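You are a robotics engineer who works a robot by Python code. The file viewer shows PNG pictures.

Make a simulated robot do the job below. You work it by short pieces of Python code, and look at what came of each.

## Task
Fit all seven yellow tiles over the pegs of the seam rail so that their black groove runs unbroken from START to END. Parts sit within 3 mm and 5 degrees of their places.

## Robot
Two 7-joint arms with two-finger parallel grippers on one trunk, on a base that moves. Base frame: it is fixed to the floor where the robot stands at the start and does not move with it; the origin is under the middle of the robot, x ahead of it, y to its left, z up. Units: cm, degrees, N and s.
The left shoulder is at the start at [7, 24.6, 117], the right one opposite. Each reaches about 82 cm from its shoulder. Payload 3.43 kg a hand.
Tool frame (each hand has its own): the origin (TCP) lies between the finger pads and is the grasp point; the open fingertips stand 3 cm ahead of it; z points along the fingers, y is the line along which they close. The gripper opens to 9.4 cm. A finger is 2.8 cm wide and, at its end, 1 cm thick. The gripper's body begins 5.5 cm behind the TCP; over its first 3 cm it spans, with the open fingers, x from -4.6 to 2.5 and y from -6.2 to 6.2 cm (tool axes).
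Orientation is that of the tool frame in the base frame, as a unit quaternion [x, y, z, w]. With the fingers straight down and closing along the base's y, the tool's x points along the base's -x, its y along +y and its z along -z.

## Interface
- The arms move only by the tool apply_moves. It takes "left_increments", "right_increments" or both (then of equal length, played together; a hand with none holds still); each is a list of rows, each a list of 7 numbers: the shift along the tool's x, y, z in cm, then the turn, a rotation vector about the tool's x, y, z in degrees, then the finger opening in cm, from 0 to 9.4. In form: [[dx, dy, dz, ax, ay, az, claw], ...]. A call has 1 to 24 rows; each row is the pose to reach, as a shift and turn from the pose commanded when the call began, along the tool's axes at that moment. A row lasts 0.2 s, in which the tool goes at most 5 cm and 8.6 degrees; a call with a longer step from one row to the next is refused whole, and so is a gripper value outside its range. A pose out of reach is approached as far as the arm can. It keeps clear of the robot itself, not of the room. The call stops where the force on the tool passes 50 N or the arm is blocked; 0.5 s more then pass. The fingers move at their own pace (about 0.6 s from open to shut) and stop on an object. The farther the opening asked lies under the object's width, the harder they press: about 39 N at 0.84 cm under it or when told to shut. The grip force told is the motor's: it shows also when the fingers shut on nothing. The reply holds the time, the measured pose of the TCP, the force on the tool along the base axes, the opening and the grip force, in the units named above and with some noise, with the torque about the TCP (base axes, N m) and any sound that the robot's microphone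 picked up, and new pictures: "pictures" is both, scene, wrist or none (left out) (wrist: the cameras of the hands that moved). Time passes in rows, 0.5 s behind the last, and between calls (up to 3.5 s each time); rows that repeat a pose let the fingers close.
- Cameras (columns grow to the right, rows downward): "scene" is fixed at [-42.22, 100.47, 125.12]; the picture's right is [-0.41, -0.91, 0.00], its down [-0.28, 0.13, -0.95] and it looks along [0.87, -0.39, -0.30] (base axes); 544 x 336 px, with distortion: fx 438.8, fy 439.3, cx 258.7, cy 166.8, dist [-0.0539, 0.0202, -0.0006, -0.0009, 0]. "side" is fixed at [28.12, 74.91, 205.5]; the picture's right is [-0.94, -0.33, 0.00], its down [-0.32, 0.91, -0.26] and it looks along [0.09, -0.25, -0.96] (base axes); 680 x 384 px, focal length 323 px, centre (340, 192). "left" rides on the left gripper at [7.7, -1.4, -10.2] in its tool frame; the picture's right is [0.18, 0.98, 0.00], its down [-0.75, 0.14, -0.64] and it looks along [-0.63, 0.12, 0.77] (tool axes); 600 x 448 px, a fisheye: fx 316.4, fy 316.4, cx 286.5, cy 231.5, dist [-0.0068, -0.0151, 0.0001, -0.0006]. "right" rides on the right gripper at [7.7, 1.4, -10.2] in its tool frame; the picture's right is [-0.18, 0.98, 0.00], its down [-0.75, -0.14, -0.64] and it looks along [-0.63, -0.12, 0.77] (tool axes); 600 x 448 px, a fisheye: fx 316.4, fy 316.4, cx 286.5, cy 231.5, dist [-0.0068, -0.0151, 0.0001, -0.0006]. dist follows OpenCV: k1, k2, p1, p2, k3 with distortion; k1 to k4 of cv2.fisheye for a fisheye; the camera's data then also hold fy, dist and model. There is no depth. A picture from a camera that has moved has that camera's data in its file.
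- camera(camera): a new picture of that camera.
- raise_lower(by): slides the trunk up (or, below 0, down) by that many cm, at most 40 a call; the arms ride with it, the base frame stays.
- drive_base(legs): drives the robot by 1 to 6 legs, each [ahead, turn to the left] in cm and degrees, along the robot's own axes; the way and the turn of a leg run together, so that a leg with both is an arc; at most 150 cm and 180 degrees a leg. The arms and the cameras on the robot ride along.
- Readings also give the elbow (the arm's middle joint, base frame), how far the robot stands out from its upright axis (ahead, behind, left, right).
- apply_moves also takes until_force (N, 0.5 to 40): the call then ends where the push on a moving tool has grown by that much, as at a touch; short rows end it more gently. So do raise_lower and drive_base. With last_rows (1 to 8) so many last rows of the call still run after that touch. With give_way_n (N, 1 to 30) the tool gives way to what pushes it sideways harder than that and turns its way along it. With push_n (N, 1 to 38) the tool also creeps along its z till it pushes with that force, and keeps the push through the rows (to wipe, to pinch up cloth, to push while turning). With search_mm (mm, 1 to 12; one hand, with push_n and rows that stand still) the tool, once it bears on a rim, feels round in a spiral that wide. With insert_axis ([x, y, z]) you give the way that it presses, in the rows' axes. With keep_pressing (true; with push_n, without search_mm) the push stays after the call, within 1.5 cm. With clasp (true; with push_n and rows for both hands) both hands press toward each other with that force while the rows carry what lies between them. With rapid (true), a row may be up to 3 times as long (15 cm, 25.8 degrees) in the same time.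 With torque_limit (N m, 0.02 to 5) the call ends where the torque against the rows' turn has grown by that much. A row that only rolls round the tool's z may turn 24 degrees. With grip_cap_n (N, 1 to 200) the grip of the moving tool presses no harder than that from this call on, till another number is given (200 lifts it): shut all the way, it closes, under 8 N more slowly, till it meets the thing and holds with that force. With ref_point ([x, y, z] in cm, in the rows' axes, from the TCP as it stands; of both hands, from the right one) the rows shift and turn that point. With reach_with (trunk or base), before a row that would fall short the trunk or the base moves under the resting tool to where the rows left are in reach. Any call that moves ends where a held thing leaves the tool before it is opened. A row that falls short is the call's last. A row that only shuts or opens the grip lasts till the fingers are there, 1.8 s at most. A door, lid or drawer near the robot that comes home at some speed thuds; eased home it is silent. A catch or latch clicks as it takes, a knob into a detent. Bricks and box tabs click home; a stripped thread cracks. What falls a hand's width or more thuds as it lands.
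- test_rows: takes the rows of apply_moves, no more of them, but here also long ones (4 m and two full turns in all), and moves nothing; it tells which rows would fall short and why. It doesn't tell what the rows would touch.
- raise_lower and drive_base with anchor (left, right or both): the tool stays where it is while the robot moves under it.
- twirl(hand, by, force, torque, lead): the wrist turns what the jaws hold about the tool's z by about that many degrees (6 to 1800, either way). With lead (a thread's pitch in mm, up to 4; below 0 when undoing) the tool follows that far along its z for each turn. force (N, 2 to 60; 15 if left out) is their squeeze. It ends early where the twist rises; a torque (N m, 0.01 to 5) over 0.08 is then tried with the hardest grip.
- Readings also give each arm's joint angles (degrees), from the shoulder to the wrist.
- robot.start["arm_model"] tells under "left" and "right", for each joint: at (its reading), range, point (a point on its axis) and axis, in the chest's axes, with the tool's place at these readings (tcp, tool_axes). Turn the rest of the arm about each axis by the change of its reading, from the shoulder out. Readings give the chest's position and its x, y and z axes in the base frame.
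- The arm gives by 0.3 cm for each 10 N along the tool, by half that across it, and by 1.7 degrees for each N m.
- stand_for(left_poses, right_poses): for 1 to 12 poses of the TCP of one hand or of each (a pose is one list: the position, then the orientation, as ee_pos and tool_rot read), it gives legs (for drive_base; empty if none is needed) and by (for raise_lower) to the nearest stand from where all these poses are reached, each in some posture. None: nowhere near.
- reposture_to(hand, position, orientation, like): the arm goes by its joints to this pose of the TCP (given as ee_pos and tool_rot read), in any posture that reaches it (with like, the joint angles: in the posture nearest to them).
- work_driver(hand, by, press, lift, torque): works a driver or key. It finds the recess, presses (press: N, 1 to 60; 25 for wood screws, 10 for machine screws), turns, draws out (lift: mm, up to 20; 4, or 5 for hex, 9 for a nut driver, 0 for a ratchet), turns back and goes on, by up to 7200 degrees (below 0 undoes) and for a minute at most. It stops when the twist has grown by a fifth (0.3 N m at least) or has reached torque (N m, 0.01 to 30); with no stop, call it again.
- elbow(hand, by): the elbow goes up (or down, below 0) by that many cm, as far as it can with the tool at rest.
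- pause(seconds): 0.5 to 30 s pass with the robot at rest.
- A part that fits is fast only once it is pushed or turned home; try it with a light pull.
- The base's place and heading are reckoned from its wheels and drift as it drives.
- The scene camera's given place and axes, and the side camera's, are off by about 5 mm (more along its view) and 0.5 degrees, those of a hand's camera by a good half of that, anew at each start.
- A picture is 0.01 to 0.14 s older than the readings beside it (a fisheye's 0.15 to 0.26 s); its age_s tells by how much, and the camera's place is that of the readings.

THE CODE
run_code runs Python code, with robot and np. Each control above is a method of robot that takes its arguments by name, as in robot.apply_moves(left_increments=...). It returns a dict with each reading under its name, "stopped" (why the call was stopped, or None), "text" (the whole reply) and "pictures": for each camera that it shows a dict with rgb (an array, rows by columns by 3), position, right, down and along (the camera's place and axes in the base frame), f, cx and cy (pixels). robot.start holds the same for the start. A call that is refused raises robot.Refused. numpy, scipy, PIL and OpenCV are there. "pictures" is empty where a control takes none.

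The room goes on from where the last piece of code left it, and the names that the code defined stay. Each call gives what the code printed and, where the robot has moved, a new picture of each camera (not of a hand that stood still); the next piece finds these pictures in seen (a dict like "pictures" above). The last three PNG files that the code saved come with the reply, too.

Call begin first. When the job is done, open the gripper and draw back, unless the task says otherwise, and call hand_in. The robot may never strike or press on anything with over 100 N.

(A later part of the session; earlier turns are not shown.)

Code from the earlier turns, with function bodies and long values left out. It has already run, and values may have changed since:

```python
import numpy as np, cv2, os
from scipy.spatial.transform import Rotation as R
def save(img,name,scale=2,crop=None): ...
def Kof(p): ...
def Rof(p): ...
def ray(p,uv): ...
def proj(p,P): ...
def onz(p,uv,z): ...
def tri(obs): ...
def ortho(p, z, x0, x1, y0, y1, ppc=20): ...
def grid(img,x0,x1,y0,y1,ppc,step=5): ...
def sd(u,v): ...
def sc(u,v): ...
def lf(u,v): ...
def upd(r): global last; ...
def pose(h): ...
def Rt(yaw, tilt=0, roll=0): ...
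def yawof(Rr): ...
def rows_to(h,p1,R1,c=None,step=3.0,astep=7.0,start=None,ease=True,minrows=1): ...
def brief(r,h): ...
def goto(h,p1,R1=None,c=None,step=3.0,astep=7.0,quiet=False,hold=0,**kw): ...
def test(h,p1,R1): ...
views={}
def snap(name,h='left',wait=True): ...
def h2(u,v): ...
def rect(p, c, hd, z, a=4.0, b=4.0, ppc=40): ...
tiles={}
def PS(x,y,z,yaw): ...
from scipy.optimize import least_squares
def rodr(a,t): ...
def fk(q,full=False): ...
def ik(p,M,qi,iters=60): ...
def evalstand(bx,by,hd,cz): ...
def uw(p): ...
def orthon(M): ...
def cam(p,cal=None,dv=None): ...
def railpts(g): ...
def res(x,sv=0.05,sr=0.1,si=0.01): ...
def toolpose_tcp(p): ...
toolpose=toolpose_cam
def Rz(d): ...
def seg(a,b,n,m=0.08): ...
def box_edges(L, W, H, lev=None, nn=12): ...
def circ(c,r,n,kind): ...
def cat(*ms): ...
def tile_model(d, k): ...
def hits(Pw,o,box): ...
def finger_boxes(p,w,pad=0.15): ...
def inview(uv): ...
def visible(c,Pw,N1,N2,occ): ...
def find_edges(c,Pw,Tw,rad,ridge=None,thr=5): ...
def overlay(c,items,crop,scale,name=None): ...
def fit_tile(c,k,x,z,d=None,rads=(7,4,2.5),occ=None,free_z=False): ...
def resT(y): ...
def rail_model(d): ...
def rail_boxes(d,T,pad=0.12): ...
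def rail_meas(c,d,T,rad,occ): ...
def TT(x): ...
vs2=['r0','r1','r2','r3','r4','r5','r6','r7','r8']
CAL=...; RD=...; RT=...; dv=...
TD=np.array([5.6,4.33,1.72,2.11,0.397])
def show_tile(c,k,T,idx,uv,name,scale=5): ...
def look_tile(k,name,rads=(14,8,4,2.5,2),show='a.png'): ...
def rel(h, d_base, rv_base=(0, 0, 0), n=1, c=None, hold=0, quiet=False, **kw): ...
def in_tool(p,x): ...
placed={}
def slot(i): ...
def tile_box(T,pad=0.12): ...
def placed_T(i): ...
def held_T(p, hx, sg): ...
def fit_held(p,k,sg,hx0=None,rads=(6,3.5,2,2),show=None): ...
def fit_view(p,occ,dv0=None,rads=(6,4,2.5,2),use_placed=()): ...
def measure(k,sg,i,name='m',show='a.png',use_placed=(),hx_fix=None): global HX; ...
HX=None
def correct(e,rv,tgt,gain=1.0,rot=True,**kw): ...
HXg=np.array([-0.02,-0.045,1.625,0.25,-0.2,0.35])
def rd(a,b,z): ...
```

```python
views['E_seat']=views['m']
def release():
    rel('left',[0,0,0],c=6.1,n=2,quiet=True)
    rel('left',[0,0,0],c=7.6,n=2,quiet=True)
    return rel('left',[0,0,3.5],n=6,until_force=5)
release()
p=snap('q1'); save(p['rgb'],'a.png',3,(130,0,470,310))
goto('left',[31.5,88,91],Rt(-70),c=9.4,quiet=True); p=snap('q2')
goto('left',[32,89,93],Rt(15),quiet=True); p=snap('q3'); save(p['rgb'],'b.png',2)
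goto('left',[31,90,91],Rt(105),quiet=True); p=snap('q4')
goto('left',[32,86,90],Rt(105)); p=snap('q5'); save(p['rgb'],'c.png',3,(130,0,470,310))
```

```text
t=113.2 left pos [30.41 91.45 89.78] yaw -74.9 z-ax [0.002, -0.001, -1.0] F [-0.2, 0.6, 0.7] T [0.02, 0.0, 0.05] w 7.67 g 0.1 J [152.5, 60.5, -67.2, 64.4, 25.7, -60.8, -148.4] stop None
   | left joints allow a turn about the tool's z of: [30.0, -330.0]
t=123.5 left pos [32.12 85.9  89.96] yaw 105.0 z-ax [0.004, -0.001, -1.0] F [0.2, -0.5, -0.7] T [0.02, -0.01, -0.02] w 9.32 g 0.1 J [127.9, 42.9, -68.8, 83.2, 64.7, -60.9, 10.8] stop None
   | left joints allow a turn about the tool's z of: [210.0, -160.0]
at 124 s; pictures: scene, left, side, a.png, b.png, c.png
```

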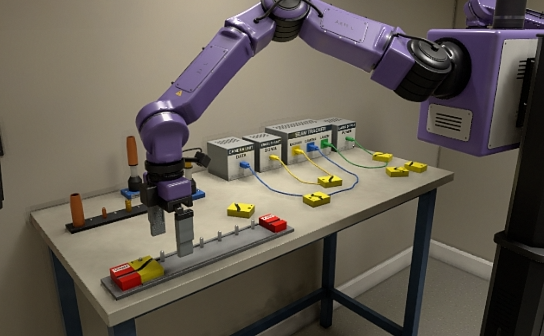

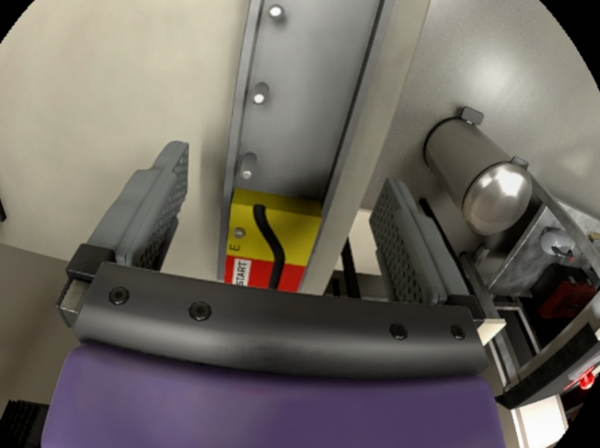

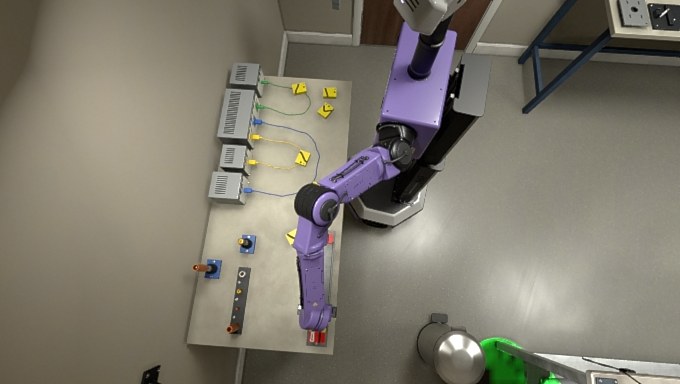

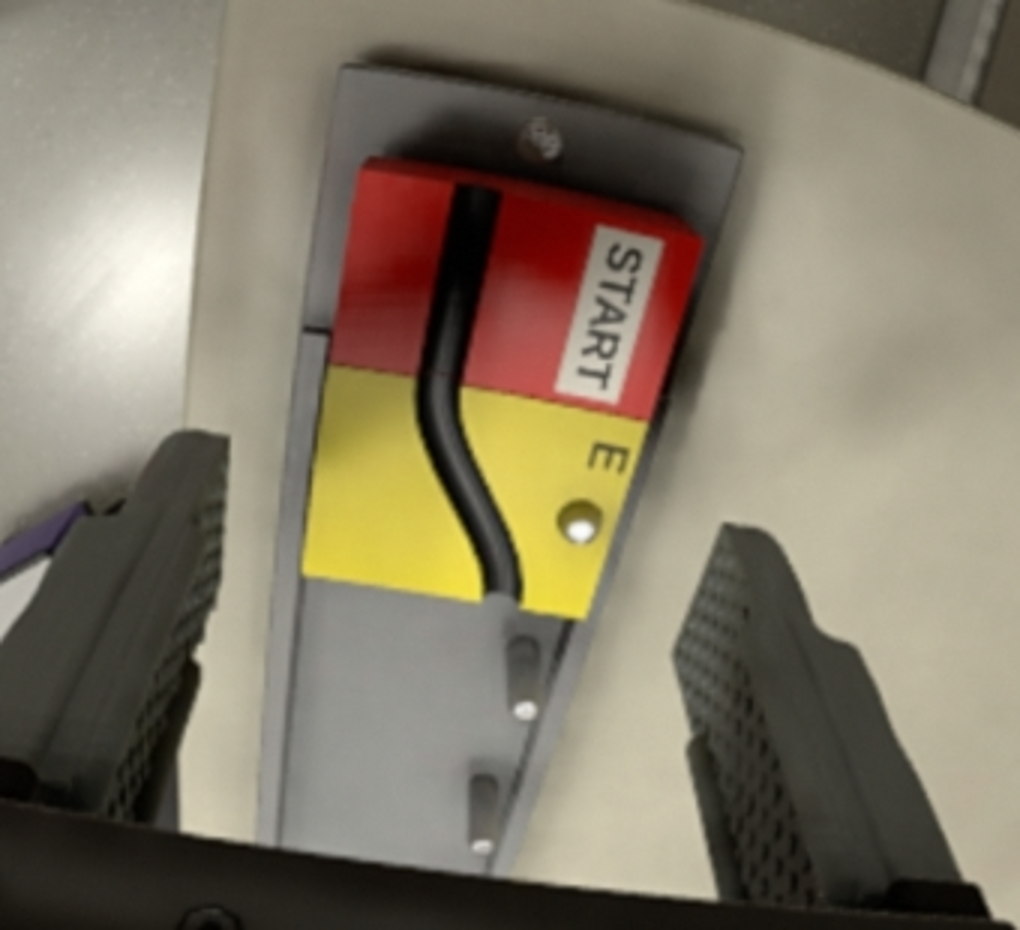

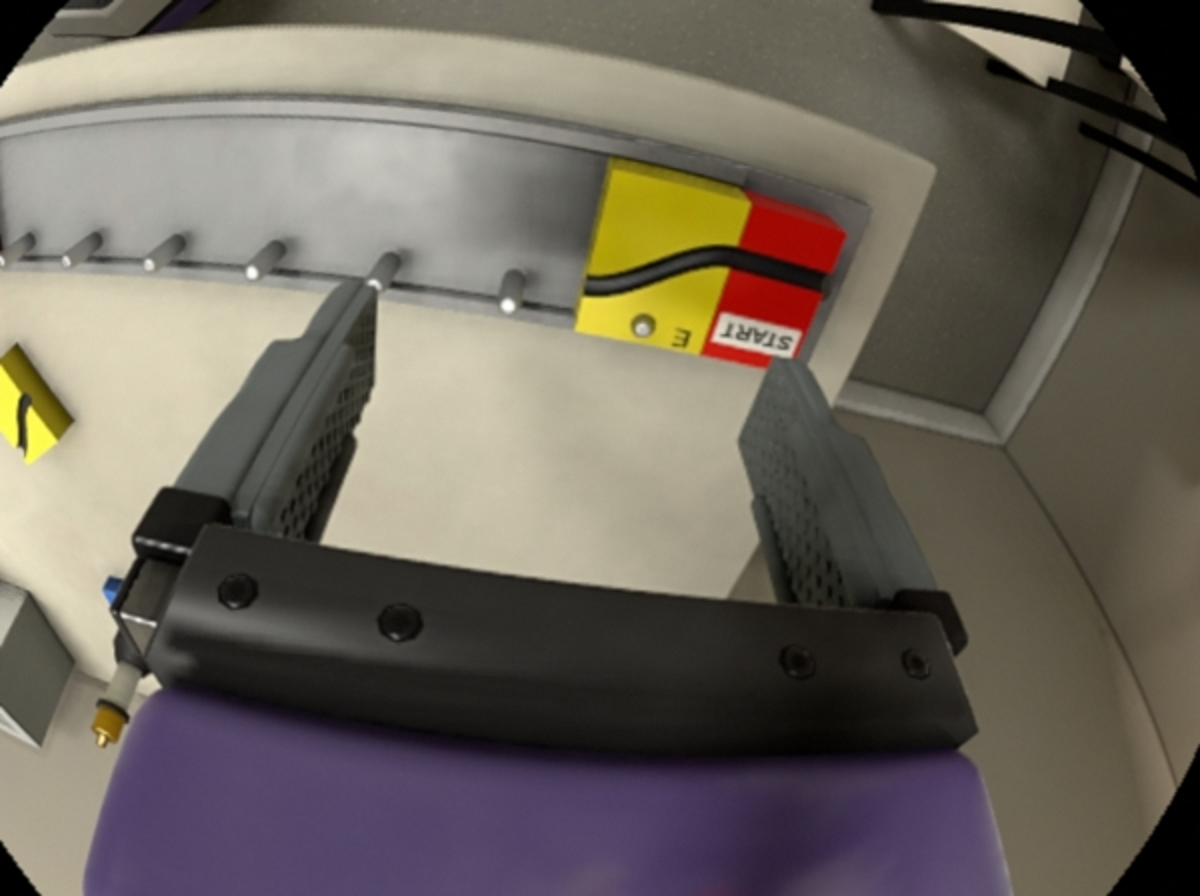

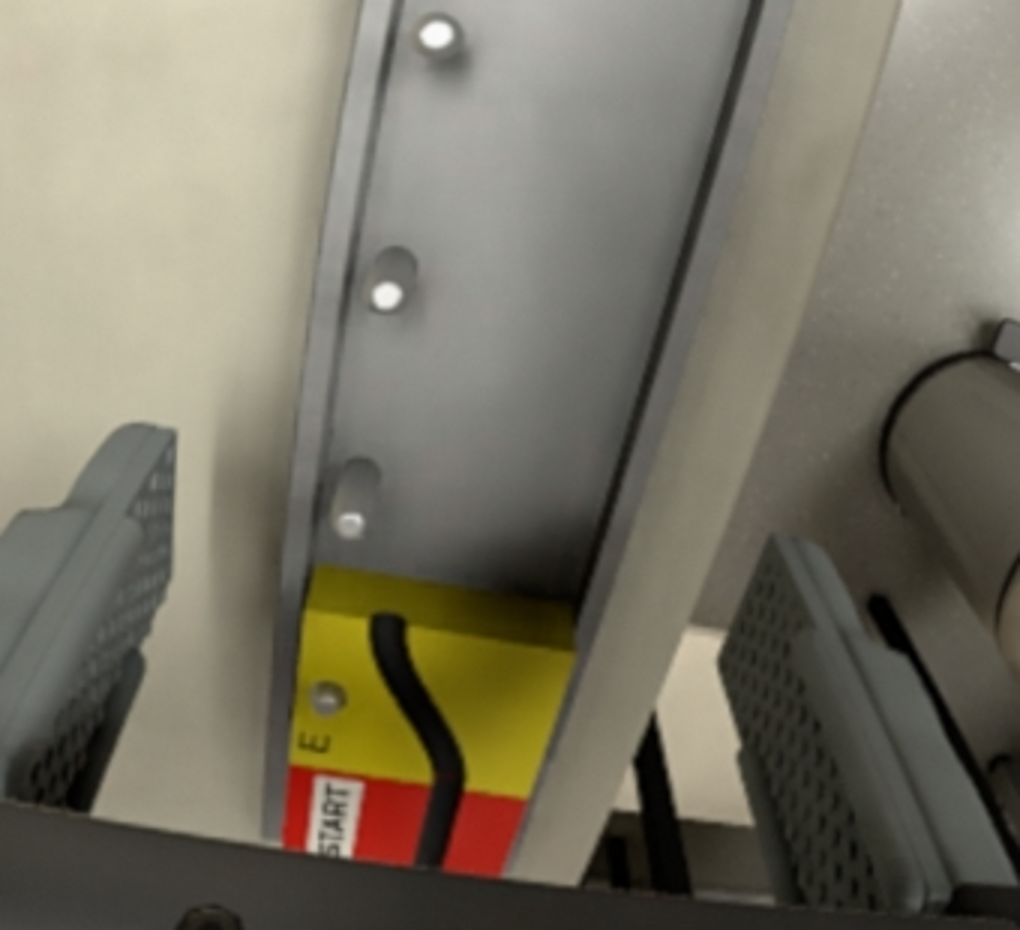

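```python
RN=['pitch','pa','zp','rt','Lb','bi','bo','H','ap','zl','ai','be','rp','zr']
RD=np.r_[RD[:13],-1.56]; RD[8]=3.52;RD[9]=-1.42;RD[10]=2.9
def rail_model(d):
    pitch,pa,zp,rt,Lb,bi,bo,H,ap,zl,ai,be,rp,zr=d; ms=[];own=[]
    for j,sg in enumerate((1,-1)):
        m=box_edges(Lb,bo-bi,H,(1,1)); m[0]=m[0]+[0,sg*(bi+bo)/2,0]; m[5]=m[5]&~((m[4]==1)&(np.abs(m[1][:,1])>.5)); ms.append(m);own.append(np.full(len(m[0]),j))
    def add(p,t,f1,f2,kind,o=-1):
        n=len(p); ms.append([p,t,np.tile(np.array(f1,float),(n,1)),np.tile(np.array(f2,float),(n,1)),np.full(n,kind),np.ones(n,bool)]);own.append(np.full(n,o))
    for sg in(1,-1):
        p,t=seg((sg*ap,-bi,zl),(sg*ap,bi,zl),50,0.01); add(p,t,(0,0,1),(sg,0,0),4)
        p,t=seg((sg*ai,-bi,zr),(sg*ai,bi,zr),50,0.01); add(p,t,(0,0,1),(0,0,1),5)
        p,t=seg((-ap,sg*be,-H),(ap,sg*be,-H),12); add(p,t,(0,0,1),(0,sg,0),6)
    for i in range(1,8):
        m=circ((pa,(4-i)*pitch,zp),rt,14,7); ms.append(m);own.append(np.full(14,10+i))
    return cat(*ms)+[np.concatenate(own)]
def rail_boxes(d,T,pad=0.12):
    pitch,pa,zp,rt,Lb,bi,bo,H,ap,zl,ai,be,rp,zr=d; t,Rr=T; B={}
    for j,sg in enumerate((1,-1)): B[j]=(t+Rr.apply([0,sg*(bi+bo)/2,-H/2]),Rr,np.array([Lb/2,(bo-bi)/2,H/2])+pad)
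    for i in range(1,8): B[10+i]=(t+Rr.apply([pa,(4-i)*pitch,(zp-H)/2]),Rr,np.array([rp,rp,(H+zp)/2])+pad)
    return B
vs3=['r1','r2','r3','r4','r5','r6','r7','r8','q1','q2','q3','q4','q5']
wd={'q1':7.67}
dv3=np.array([dv[vs2.index(v)] if v in vs2 else np.zeros(6) for v in vs3])
xE=np.array([0,3*4.404+0.06,0,0.]); TD2=TD.copy(); CAL2=CAL.copy(); RD2=RD.copy(); RT2=RT.copy()
def TE(xe,rt_): t,Rr=TT(rt_); return t+Rr.apply([xe[0],xe[1],xe[3]]),Rr*Rz(xe[2])
for rad in (5,3,2,2):
    D=[]
    for i,v in enumerate(vs3):
        c=cam(views[v],CAL2,dv3[i]); occ=finger_boxes(views[v],wd.get(v,9.4),0.3); q_=v[0]=='q'
        idx,uv,nr=rail_meas(c,RD2,TT(RT2),rad,occ+([tile_box(TE(xE,RT2))] if q_ else []))
        ex=(np.zeros(0,int),np.zeros((0,2)),np.zeros((0,2)))
        if q_:
            m=tile_model(TD2,'E'); t,Rr=TE(xE,RT2); Pw=Rr.apply(m[0])+t
            ok=m[5]&visible(c,Pw,Rr.apply(m[2]),Rr.apply(m[3]),occ+list(rail_boxes(RD2,TT(RT2)).values()))&~((m[4]==1)&(np.abs(m[1][:,1])>.5))&(m[4]!=3)
            u2,n2,g2=find_edges(c,Pw[ok],Rr.apply(m[1][ok]),rad); ex=(np.where(ok)[0][g2],u2[g2],n2[g2])
        D.append((idx,uv,nr)+ex)
    RD0=RD2.copy()
    def resR(y,raw=False):
        d=y[:14];rt_=y[14:18];xe=y[18:22];td=np.r_[y[22:25],TD[3:]];cal=y[25:34];dv_=y[34:].reshape(-1,6)
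        t,Rr=TT(rt_);Pw=Rr.apply(rail_model(d)[0])+t; t,Rr=TE(xe,rt_);PA=Rr.apply(tile_model(td,'E')[0])+t;o=[]
        for i,v in enumerate(vs3):
            c=cam(views[v],cal,dv_[i]); idx,uv,nr,i2,u2,n2=D[i]
            e=np.r_[((proj(c,Pw[idx])-uv)*nr).sum(1),((proj(c,PA[i2])-u2)*n2).sum(1)]
            fs=max(0.3,rad/6); o.append(e if raw else np.sign(e)*np.sqrt(np.log1p((e/fs)**2)))
        if raw: return o
        return np.r_[np.concatenate(o),(d-RD0)/0.3,cal[:3]/0.3,cal[3:6]/0.4,cal[6:]/3,(dv_[:,:3]/0.08).ravel(),(dv_[:,3:]/0.12).ravel()]
    f=least_squares(resR,np.r_[RD2,RT2,xE,TD2[:3],CAL2,dv3.ravel()],max_nfev=10,x_scale='jac'); y=f.x
    RD2=y[:14];RT2=y[14:18];xE=y[18:22];TD2=np.r_[y[22:25],TD[3:]];CAL2=y[25:34];dv3=y[34:].reshape(-1,6)
    print(rad,dict(zip(RN,np.round(RD2,3).tolist())),RT2,'E',np.round(xE,3).tolist(),np.round(TD2,3).tolist(),CAL2,np.median(np.abs(f.fun)))
E_=resR(y,True); m=rail_model(RD2)
for i,v in enumerate(vs3):
    kinds=m[4][D[i][0]]; e_=E_[i]
    print(v,{int(k):(int((kinds==k).sum()),round(float(np.median(np.abs(e_[:len(kinds)][kinds==k]))),2)) for k in np.unique(kinds)},dv3[i])
```

```text
5 {'pitch': 4.403, 'pa': 2.114, 'zp': 0.29, 'rt': 0.213, 'Lb': 5.595, 'bi': 15.467, 'bo': 18.853, 'H': 1.755, 'ap': 3.586, 'zl': -1.618, 'ai': 2.918, 'be': 20.424, 'rp': 0.31, 'zr': -1.637} [33.9  78.31 15.06 84.7 ] E [-0.006, 13.249, -0.108, -0.007] [5.617, 4.298, 1.738, 2.11, 0.397] [ 0.1  -0.   -0.01  0.13 -0.24 -0.39  0.05 -0.97 -0.29] 0.22854885892528104
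3 {'pitch': 4.403, 'pa': 2.111, 'zp': 0.294, 'rt': 0.216, 'Lb': 5.594, 'bi': 15.461, 'bo': 18.866, 'H': 1.736, 'ap': 3.602, 'zl': -1.66, 'ai': 2.918, 'be': 20.415, 'rp': 0.31, 'zr': -1.624} [33.9  78.31 15.07 84.73] E [-0.009, 12.99, -0.108, 0.002] [5.616, 3.777, 1.741, 2.11, 0.397] [ 0.08 -0.01 -0.01  0.12 -0.27 -0.39 -0.44 -1.08 -0.16] 0.31664927082655037
2 {'pitch': 4.402, 'pa': 2.111, 'zp': 0.278, 'rt': 0.216, 'Lb': 5.59, 'bi': 15.444, 'bo': 18.868, 'H': 1.719, 'ap': 3.607, 'zl': -1.683, 'ai': 2.917, 'be': 20.39, 'rp': 0.31, 'zr': -1.625} [33.9  78.31 15.09 84.76] E [-0.009, 13.014, -0.103, -0.016] [5.618, 3.818, 1.747, 2.11, 0.397] [ 0.08 -0.02 -0.01  0.11 -0.26 -0.4  -0.65 -1.2  -0.39] 0.42798248285378815
2 {'pitch': 4.402, 'pa': 2.111, 'zp': 0.278, 'rt': 0.216, 'Lb': 5.59, 'bi': 15.444, 'bo': 18.869, 'H': 1.718, 'ap': 3.607, 'zl': -1.681, 'ai': 2.917, 'be': 20.39, 'rp': 0.31, 'zr': -1.624} [33.9  78.31 15.09 84.76] E [-0.009, 13.013, -0.106, -0.016] [5.618, 3.816, 1.748, 2.11, 0.397] [ 0.08 -0.02 -0.01  0.1  -0.26 -0.4  -0.69 -1.18 -0.38] 0.42986798506002194
r1 {0: (36, 0.06), 4: (60, 0.13), 5: (59, 0.11), 6: (3, 1.23), 7: (56, 0.21)} [-0.06 -0.02  0.04  0.14  0.04  0.06]
r2 {1: (9, 0.08), 2: (6, 0.4), 4: (75, 0.13), 5: (74, 0.12), 7: (70, 0.23)} [-0.06  0.03 -0.04 -0.04  0.    0.07]
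r3 {0: (44, 0.13), 1: (12, 0.1), 2: (6, 0.32), 4: (35, 0.08), 5: (34, 0.1), 6: (12, 0.22), 7: (28, 0.19)} [ 0.12 -0.07  0.05 -0.02  0.    0.07]
r4 {0: (29, 0.88), 1: (12, 0.03), 2: (3, 0.13), 4: (37, 0.43), 5: (43, 0.18), 6: (7, 0.04), 7: (60, 0.16)} [ 0.03  0.01  0.06  0.01 -0.12 -0.02]
r5 {0: (23, 0.18), 4: (19, 0.46), 5: (50, 0.09), 6: (12, 0.46), 7: (28, 0.1)} [-0.14  0.   -0.17  0.06  0.14 -0.08]
r6 {0: (36, 0.2), 4: (57, 0.32), 5: (51, 0.04), 6: (4, 0.12), 7: (56, 0.1)} [-0.06 -0.02  0.01  0.04  0.06 -0.01]
r7 {0: (32, 0.08), 1: (11, 0.24), 2: (6, 0.18), 4: (61, 0.27), 5: (55, 0.1), 7: (64, 0.2)} [-0.   -0.    0.02 -0.08 -0.    0.03]
r8 {0: (22, 0.11), 4: (55, 0.47), 5: (58, 0.18), 6: (9, 0.2), 7: (72, 0.53)} [ 0.07 -0.03 -0.09  0.08 -0.19 -0.11]
q1 {0: (36, 0.16), 4: (44, 0.25), 5: (20, 0.11), 7: (42, 0.15)} [0.03 0.05 0.02 0.03 0.   0.14]
q2 {0: (38, 0.08), 4: (60, 0.2), 5: (37, 0.05), 7: (56, 0.16)} [ 0.03 -0.05 -0.03  0.07 -0.01  0.03]
q3 {0: (33, 0.11), 2: (2, 1.03), 4: (25, 0.3), 5: (55, 0.08), 6: (10, 0.09), 7: (70, 0.1)} [ 0.05  0.09  0.01 -0.12  0.05 -0.03]
q4 {0: (48, 0.14), 4: (35, 0.25), 5: (24, 0.22), 7: (42, 0.16)} [-0.02 -0.02  0.08 -0.06  0.08 -0.1 ]
q5 {0: (28, 0.14), 4: (51, 0.36), 5: (37, 0.17), 7: (55, 0.23)} [ 0.    0.02  0.05 -0.03  0.04 -0.02]
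at 124 s; pictures: none, as the robot has not moved
```

```python
TD=np.array([5.61,4.30,1.74,2.11,0.397]); RD=RD2.copy(); RT=RT2.copy(); CAL=CAL2.copy()
def analyse(p,k,sg,i,hx,show='a.png',use_placed=(),w=5.55):
    occ0=finger_boxes(p,w,0.25)+[tile_box(held_T(p,hx,sg),0.15)]
    dv,PP,uv,e,sd=fit_view(p,occ0,use_placed=use_placed)
    tp,Rr=toolpose(p); t,Rq=held_T(p,hx,sg); Rd=R.from_rotvec(dv[3:],degrees=True); t=tp+dv[:3]+Rd.apply(t-tp); Rq=Rd*Rq
    t0,R0_=TT(RT); loc=R0_.inv().apply(t-slot(i)); rv=(R0_.inv()*Rq).as_rotvec(degrees=True)
    bot=R0_.inv().apply(t+Rq.apply([0,0,-TD[2]])-slot(i))
    print(f'   view dv {np.round(dv,2)} n{len(PP)} e{e:.2f} sd {np.round(sd[:3],3).tolist()} -> slot {i}: a {bot[0]:.3f} b {bot[1]:.3f} up {loc[2]:.3f} rot {np.round(rv,2)}')
    if show:
        c=cam(p,CAL,dv); mm=tile_model(TD,k); Q=Rq.apply(mm[0])+t; ok=visible(c,Q,Rq.apply(mm[2]),Rq.apply(mm[3]),[])
        overlay(c,[(uv,(0,255,0)),(proj(c,PP),(0,0,255)),(proj(c,Q[ok]),(255,0,0))],(160,0,440,305),3.5,show)
    return np.r_[bot[:2],loc[2]],rv
hx,nh,eh=fit_held(views['E7'],'E',1); print(hx,nh,eh)
analyse(views['E_seat'],'E',1,1,hx,show='b.png')
placed[1]=('E',[-0.01,13.25,-0.1])
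goto('left',[36,78,97],Rt(70),quiet=True)
goto('left',[52,50,98],Rt(10),quiet=True)
t=tiles['B']; print(t)
goto('left',[t[0],t[1],94],Rt(t[2]+90),c=7.6)
x=look_tile('B','B3')
```

```text
[-0.02 -0.04  1.59  0.28 -0.23  0.21] 77 0.19985388299455126
   view dv [ 0.1  -0.07  0.   -0.02  0.03  0.06] n68 e0.18 sd [0.008, 0.013, 0.015] -> slot 1: a -0.017 b 0.064 up -0.038 rot [-0.18  0.25 -0.21]
[np.float64(56.47536304960623), np.float64(11.024393001664794), np.float64(-109.89696888236737)]
t=132.1 left pos [56.5  11.05 94.25] yaw -19.7 z-ax [-0.004, -0.001, -1.0] F [0.0, 0.6, -0.3] T [0.03, 0.02, -0.02] w 7.64 g 0.1 J [146.0, -14.1, 42.7, 111.9, -12.0, -41.9, 47.8] stop None
   | left joints allow a turn about the tool's z of: [280.0, 0.0]
tile B [  56.53   10.93 -109.19   84.03] 78 0.08
at 133 s; pictures: scene, left, side, b.png, a.png
```

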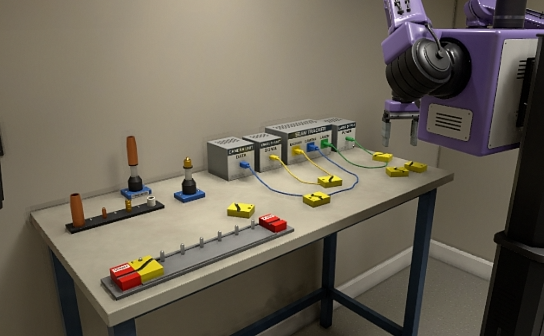

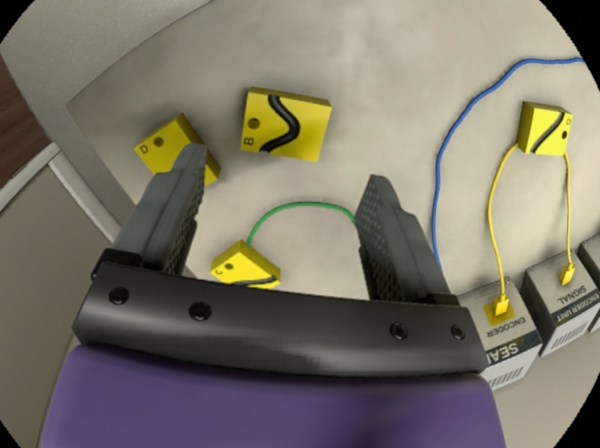

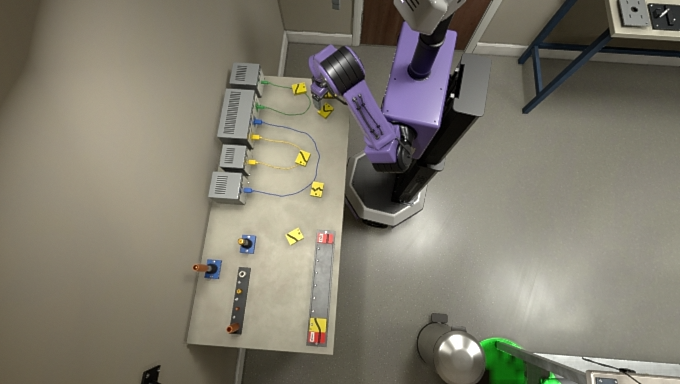

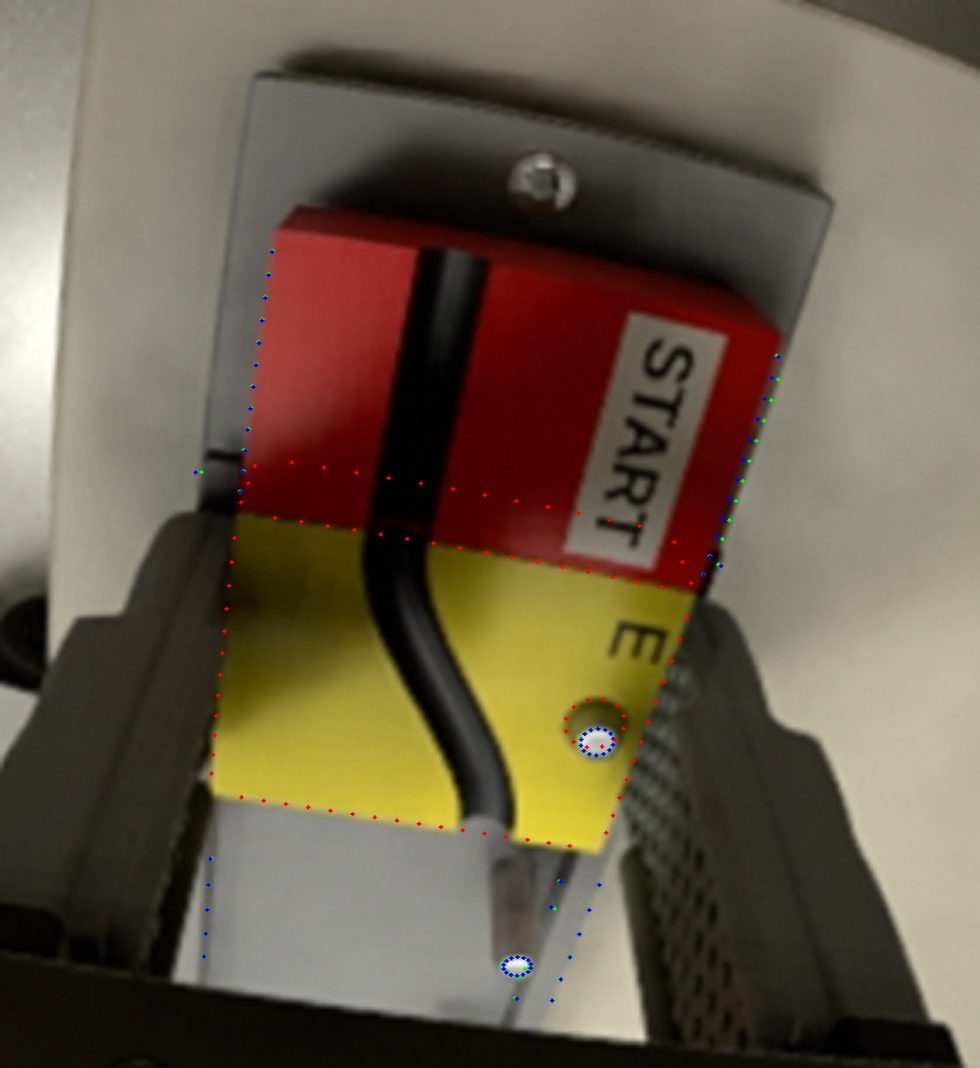

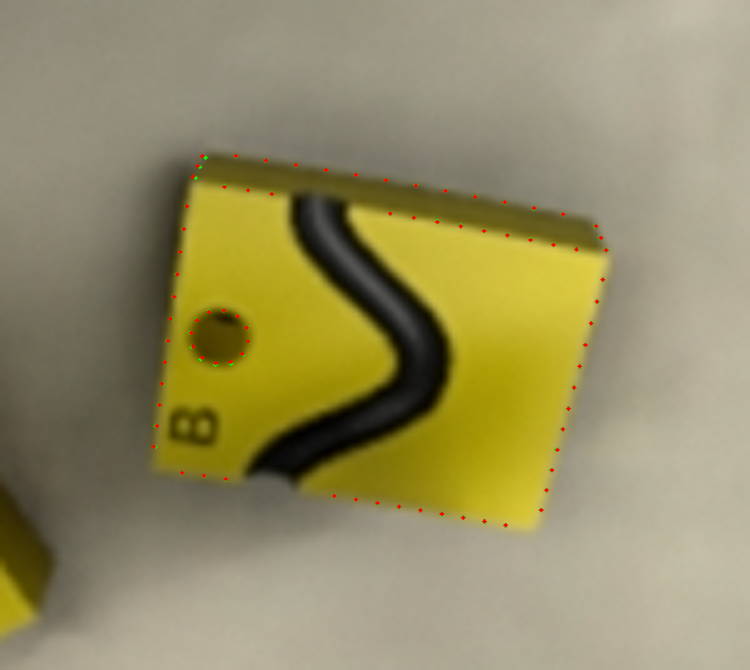

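```python
def approach(k,sg):
    x=tiles[k]
    r=goto('left',[x[0],x[1],87.8],Rt(x[2]-90*sg),step=1.2,until_force=8)
    if r['stopped']: return False
    for it,zt in enumerate((2.2,1.6,1.6)):
        x=look_tile(k,'g',rads=(10,6,3,2)); d,yw=in_tool(views['g'],x); yw=(yw-90*sg+180)%360-180; print('   in tool',d,round(yw,2))
        if it==2 and np.abs(d[:2]).max()<0.15 and abs(d[2]-1.6)<0.1 and abs(yw)<1: break
        _,Ra=pose('left'); db=Ra.apply(d-[0,0,zt]); 
        r=rel('left',db,[0,0,yw],n=max(2,int(np.linalg.norm(db)/0.3)+1),until_force=5,quiet=True)
        if r['stopped']: return False
    return True
def grip(k,sg):
    global HX,HXg
    rel('left',[0,0,0],c=6.3,n=2,quiet=True)
    rel('left',[0,0,0],c=4.6,n=4,grip_cap_n=30)
    r=rel('left',[0,0,2.0],n=6,until_force=4)
    p=snap('h'+k); HX,nh,eh=fit_held(p,k,sg,show='b.png'); HXg=HX.copy(); print('held',HX,nh,round(eh,2))
if approach('B',-1): grip('B',-1)
```

```text
t=135.7 left pos [56.7  10.88 87.84] yaw -19.2 z-ax [0.003, -0.005, -1.0] F [0.5, 0.4, -1.2] T [0.02, 0.0, -0.01] w 7.64 g 0.1 J [133.9, -16.8, 39.9, 108.9, -28.5, -35.1, 57.5] stop None
   | left joints allow a turn about the tool's z of: [270.0, 0.0]
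tile B [  56.62   10.95 -109.3    84.04] 78 0.14
   in tool [ 0.21 -0.02  3.77] -0.16
tile B [  56.52   10.96 -109.31   84.02] 76 0.18
   in tool [-0.04 -0.08  2.19] -0.18
tile B [  56.56   10.86 -109.29   83.99] 77 0.17
   in tool [-0.11 -0.06  1.48] 0.37
t=142.6 left pos [56.64 10.92 85.59] yaw -19.2 z-ax [0.006, -0.003, -1.0] F [-0.2, -0.9, 0.7] T [-0.01, 0.0, -0.01] w 5.57 g 27.1 J [126.8, -13.7, 40.9, 107.8, -41.5, -37.5, 67.6] stop None
   | left joints allow a turn about the tool's z of: [270.0, -20.0]
t=144.3 left pos [56.41 10.85 87.61] yaw -19.2 z-ax [0.006, -0.003, -1.0] F [0.9, -0.9, -1.0] T [0.01, 0.0, -0.02] w 5.57 g 27.8 J [129.4, -11.9, 42.8, 109.4, -39.4, -39.6, 67.3] stop None
   | left joints allow a turn about the tool's z of: [270.0, -30.0]
held [ 0.03 -0.06  1.67  0.1   0.3   0.22] 77 0.2
at 145 s; pictures: scene, left, side, a.png, b.png
```

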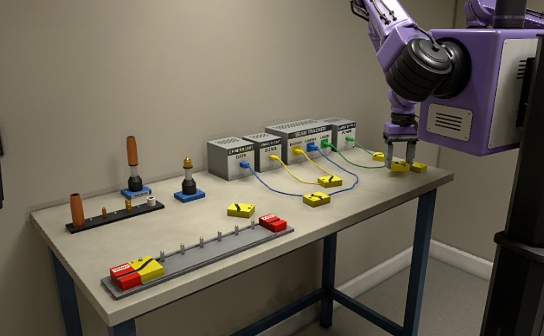

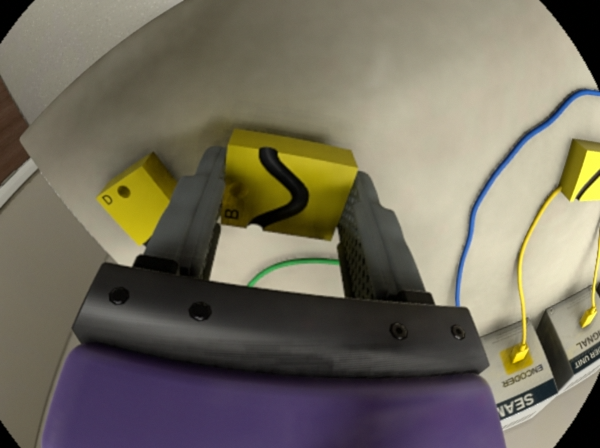

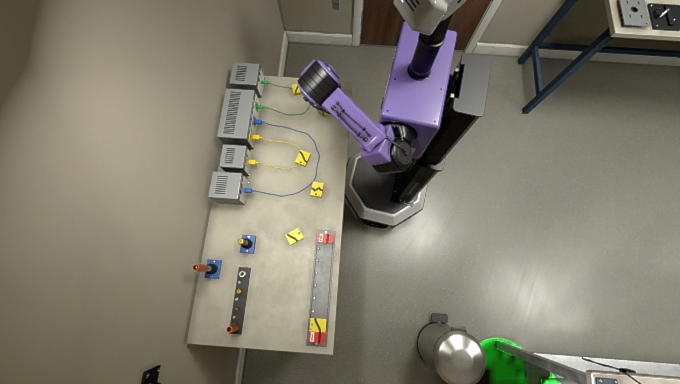

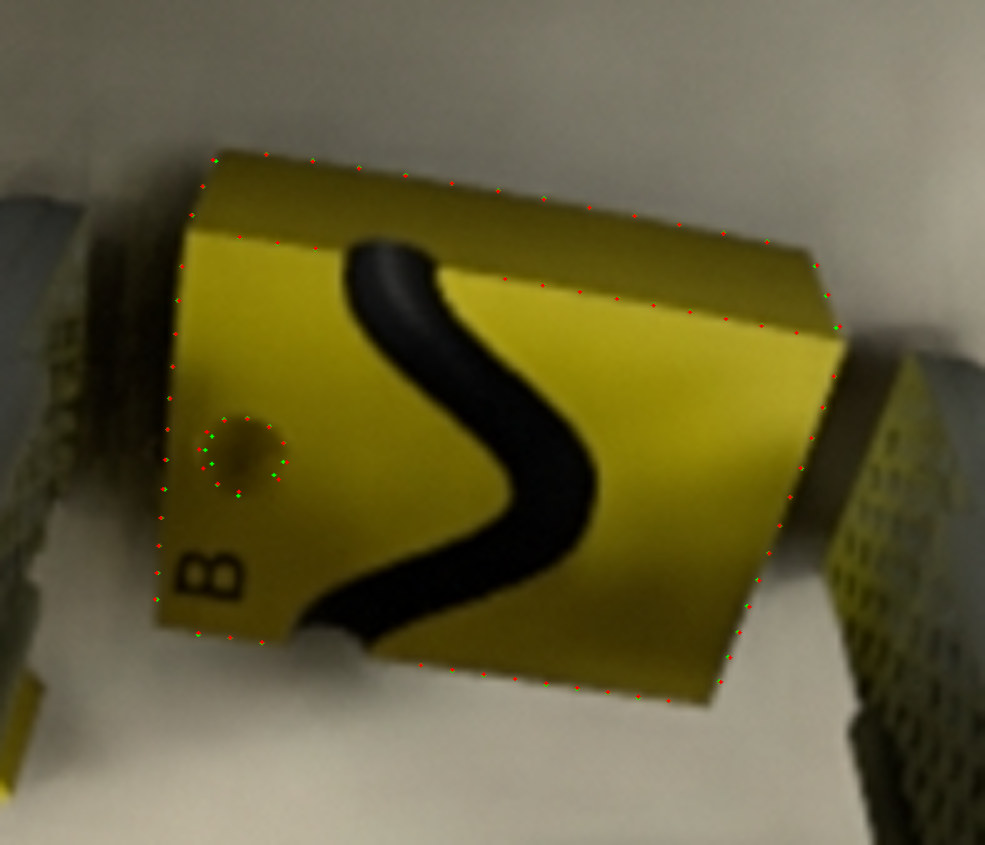

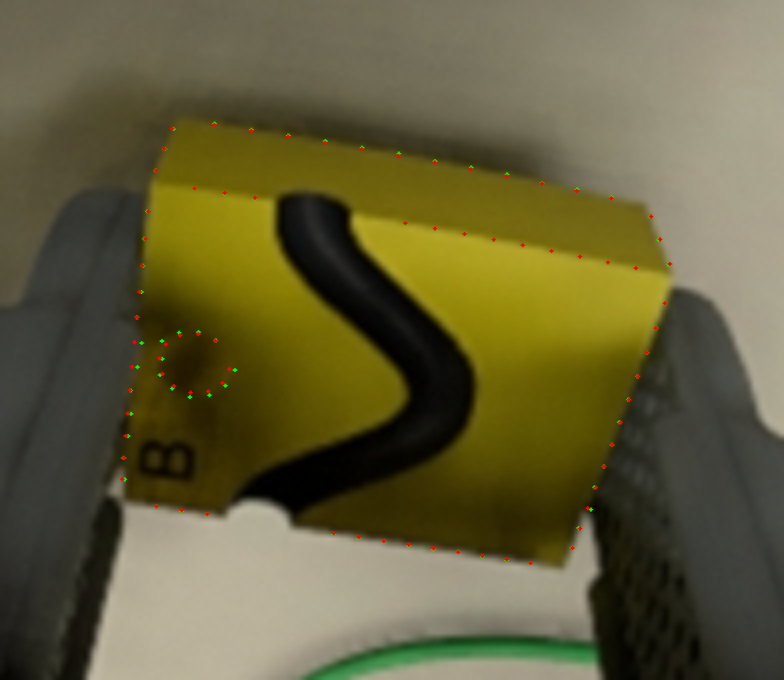

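```python
def measure(k,sg,i,show='a.png',refit=False,use_placed=None):
    global HX
    p=snap('m')
    if refit:
        HX,nh,eh=fit_held(p,k,sg,HX,rads=(5,3,2,2)); print('   held',HX,nh,round(eh,2))
    up=[j for j in placed if abs(j-i)<=2] if use_placed is None else use_placed
    return analyse(p,k,sg,i,HX,show,up)
def carry(sg,i,via):
    p0,R_=pose('left'); goto('left',[p0[0],p0[1],96],step=2.5,quiet=True)
    for q,yw in via:
        r=goto('left',q,Rt(yw),quiet=True)
        if r['stopped']: return
    S=slot(i); return goto('left',[S[0],S[1],92],Rt(RT[2]-90*sg),step=2.5)
carry(-1,2,[([58,35,97],10),([46,66,97],65),([35,82,96],100)])
e,rv=measure('B',-1,2,refit=True)
```

```text
t=154.9 left pos [31.47 86.99 92.03] yaw 105.5 z-ax [0.001, 0.002, -1.0] F [0.5, 0.6, -1.0] T [-0.03, 0.0, -0.01] w 5.57 g 27.0 J [153.7, 48.6, -70.5, 81.0, 29.9, -55.1, 27.5] stop None
   | left joints allow a turn about the tool's z of: [210.0, -160.0]
   held [ 0.03 -0.05  1.67  0.19 -0.03  0.17] 78 0.2
   view dv [-0.04 -0.02  0.2   0.07  0.03  0.01] n101 e0.11 sd [0.016, 0.013, 0.014] -> slot 2: a -0.030 b 0.151 up 5.825 rot [ 0.17 -0.18  0.17]
at 155 s; pictures: scene, left, side, a.png
```

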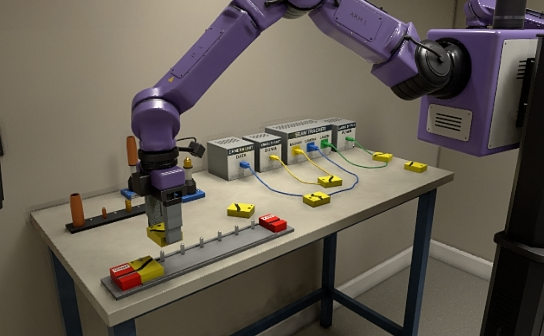

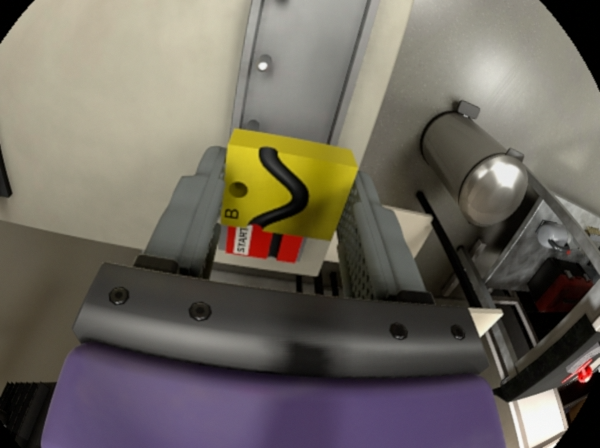

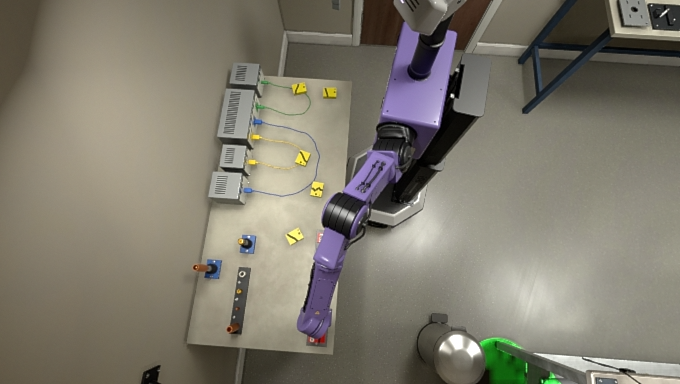

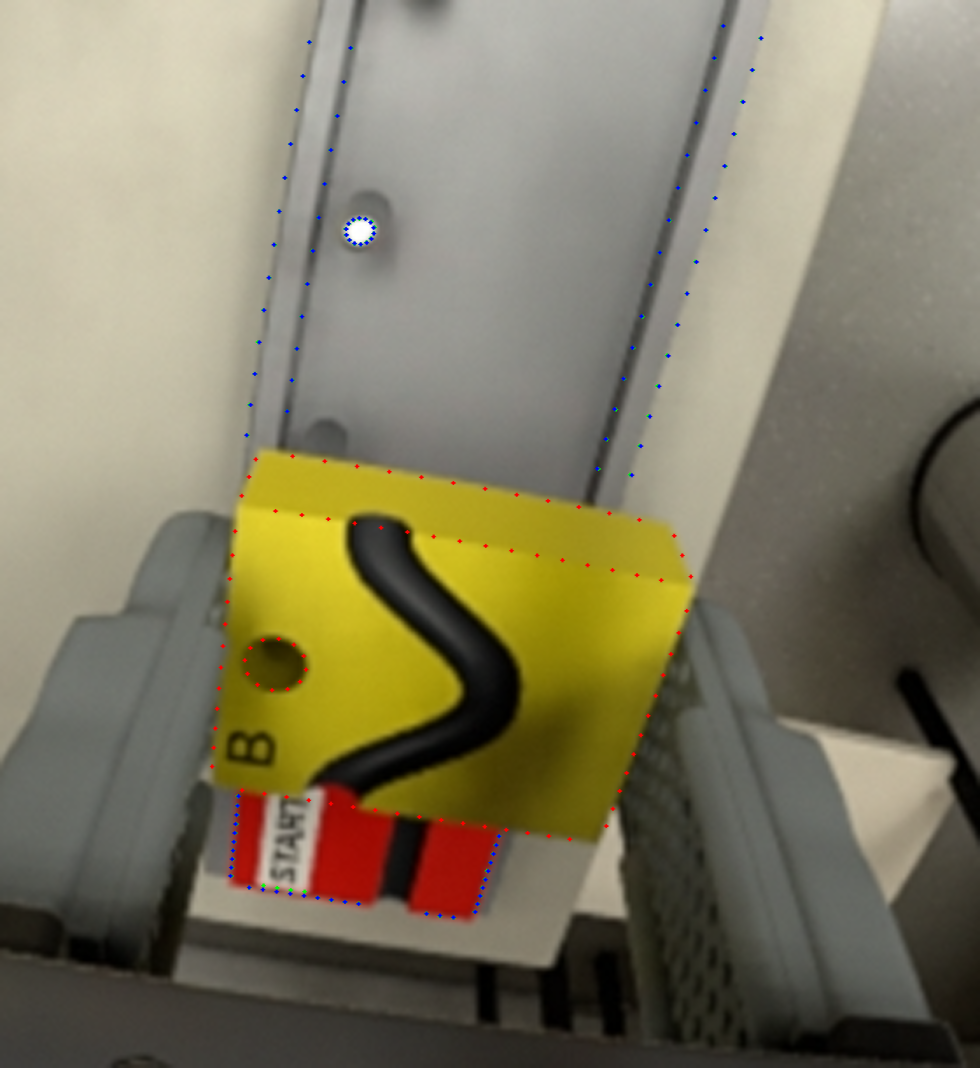

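```python
def servo(k,sg,i,e,rv,bt=-0.02,tol=(0.05,0.04,0.5),maxit=7):
    if e[2]>3.2:
        correct(e,rv*[0.5,0.5,0.8],[0,bt,2.9],gain=1,until_force=5,quiet=True); e,rv=measure(k,sg,i)
    for it in range(maxit):
        if e[2]<2.45 and abs(e[0])<tol[0] and abs(e[1]-bt)<tol[1] and abs(rv[2])<tol[2]: return e,rv,True
        ee=e.copy(); tgt=np.array([e[0]*0.3,bt+(e[1]-bt)*0.3,2.28 if e[2]>2.4 or e[2]<2.15 else e[2]])
        rr=np.where(np.abs(rv)>[0.5,0.5,0.3],rv*0.6,0)
        r=correct(e,rr,tgt,until_force=4,quiet=True); e,rv=measure(k,sg,i)
        if r['stopped']: break
    return e,rv,False
e,rv,ok=servo('B',-1,2,e,rv); print(ok)
```

```text
view dv [ 0.06  0.05  0.03 -0.1   0.   -0.06] n92 e0.19 sd [0.01, 0.01, 0.016] -> slot 2: a -0.033 b -0.045 up 2.765 rot [-0.01 -0.15  0.11]
   view dv [ 0.02 -0.05  0.11 -0.01 -0.03 -0.02] n103 e0.20 sd [0.009, 0.009, 0.014] -> slot 2: a 0.054 b -0.098 up 2.231 rot [-0.01 -0.13  0.15]
   view dv [-0.05  0.03  0.04 -0.06 -0.03  0.  ] n97 e0.17 sd [0.009, 0.009, 0.013] -> slot 2: a -0.019 b -0.026 up 2.312 rot [ 0.08 -0.17  0.15]
True
at 160 s; pictures: scene, left, side, a.png
```

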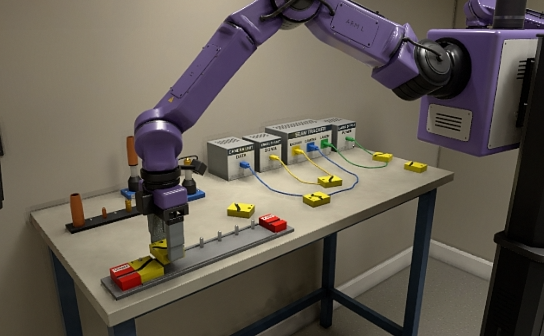

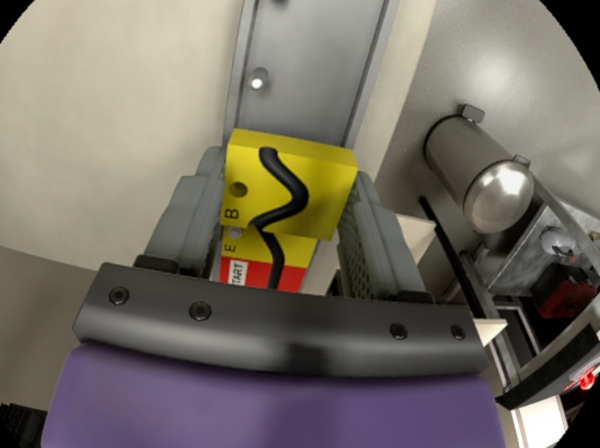

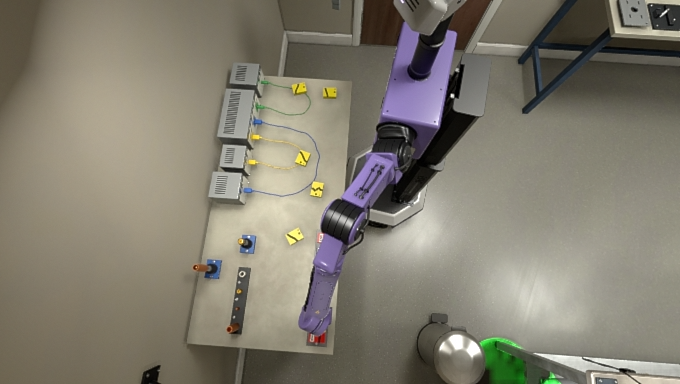

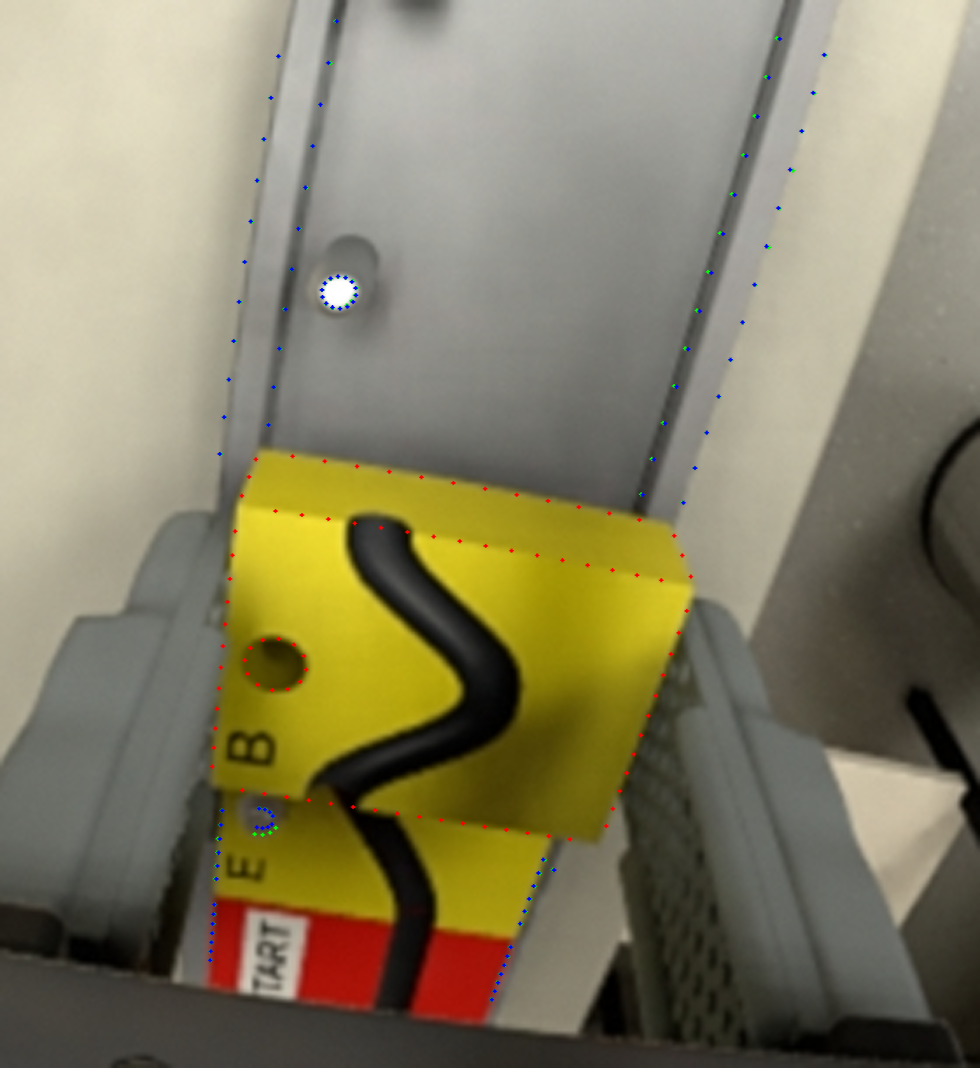

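```python
def insert(k,sg,i):
    r=rel('left',[0,0,-0.95],n=10,until_force=5)
    e,rv=measure(k,sg,i)
    if r['stopped']: return e,rv,False
    r=rel('left',rd(-e[0]*0.7,0.6*(0.0-e[1]),-1.8),n=18,until_force=5)
    e,rv=measure(k,sg,i)
    return e,rv,e[2]<0.12
e,rv,ok=insert('B',-1,2); print(ok)
```

```text
t=162.9 left pos [31.76 86.79 87.72] yaw 105.5 z-ax [0.001, 0.002, -1.0] F [0.1, 0.2, -0.6] T [0.0, 0.01, -0.01] w 5.57 g 27.5 J [149.9, 54.0, -66.2, 79.3, 28.1, -49.9, 26.2] stop None
   | left joints allow a turn about the tool's z of: [210.0, -160.0]
   view dv [-0.03  0.02  0.02 -0.23  0.03  0.05] n93 e0.22 sd [0.008, 0.008, 0.013] -> slot 2: a -0.032 b -0.035 up 1.242 rot [-0.09 -0.07  0.23]
t=167.3 left pos [31.6  86.83 86.36] yaw 105.5 z-ax [0.001, 0.002, -1.0] F [0.3, -0.1, -0.1] T [0.03, 0.03, 0.03] w 5.57 g 26.9 J [148.7, 55.7, -64.8, 78.3, 27.6, -48.7, 26.0] stop stopped in row 17 (left hand): the force on the tool changed by as much as was asked; the commanded pose now lies on the row's line, as far along as the tool got
   | left joints allow a turn about the tool's z of: [210.0, -160.0]
   | stopped in row 17 (left hand): the force on the tool changed by as much as was asked; the commanded pose now lies on the row's line, as far along as the tool got
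   view dv [ 0.    0.09  0.01 -0.2  -0.05  0.05] n93 e0.29 sd [0.006, 0.008, 0.013] -> slot 2: a -0.036 b 0.006 up 0.010 rot [-0.1  -0.21  0.28]
True
at 168 s; pictures: scene, left, side, a.png
```

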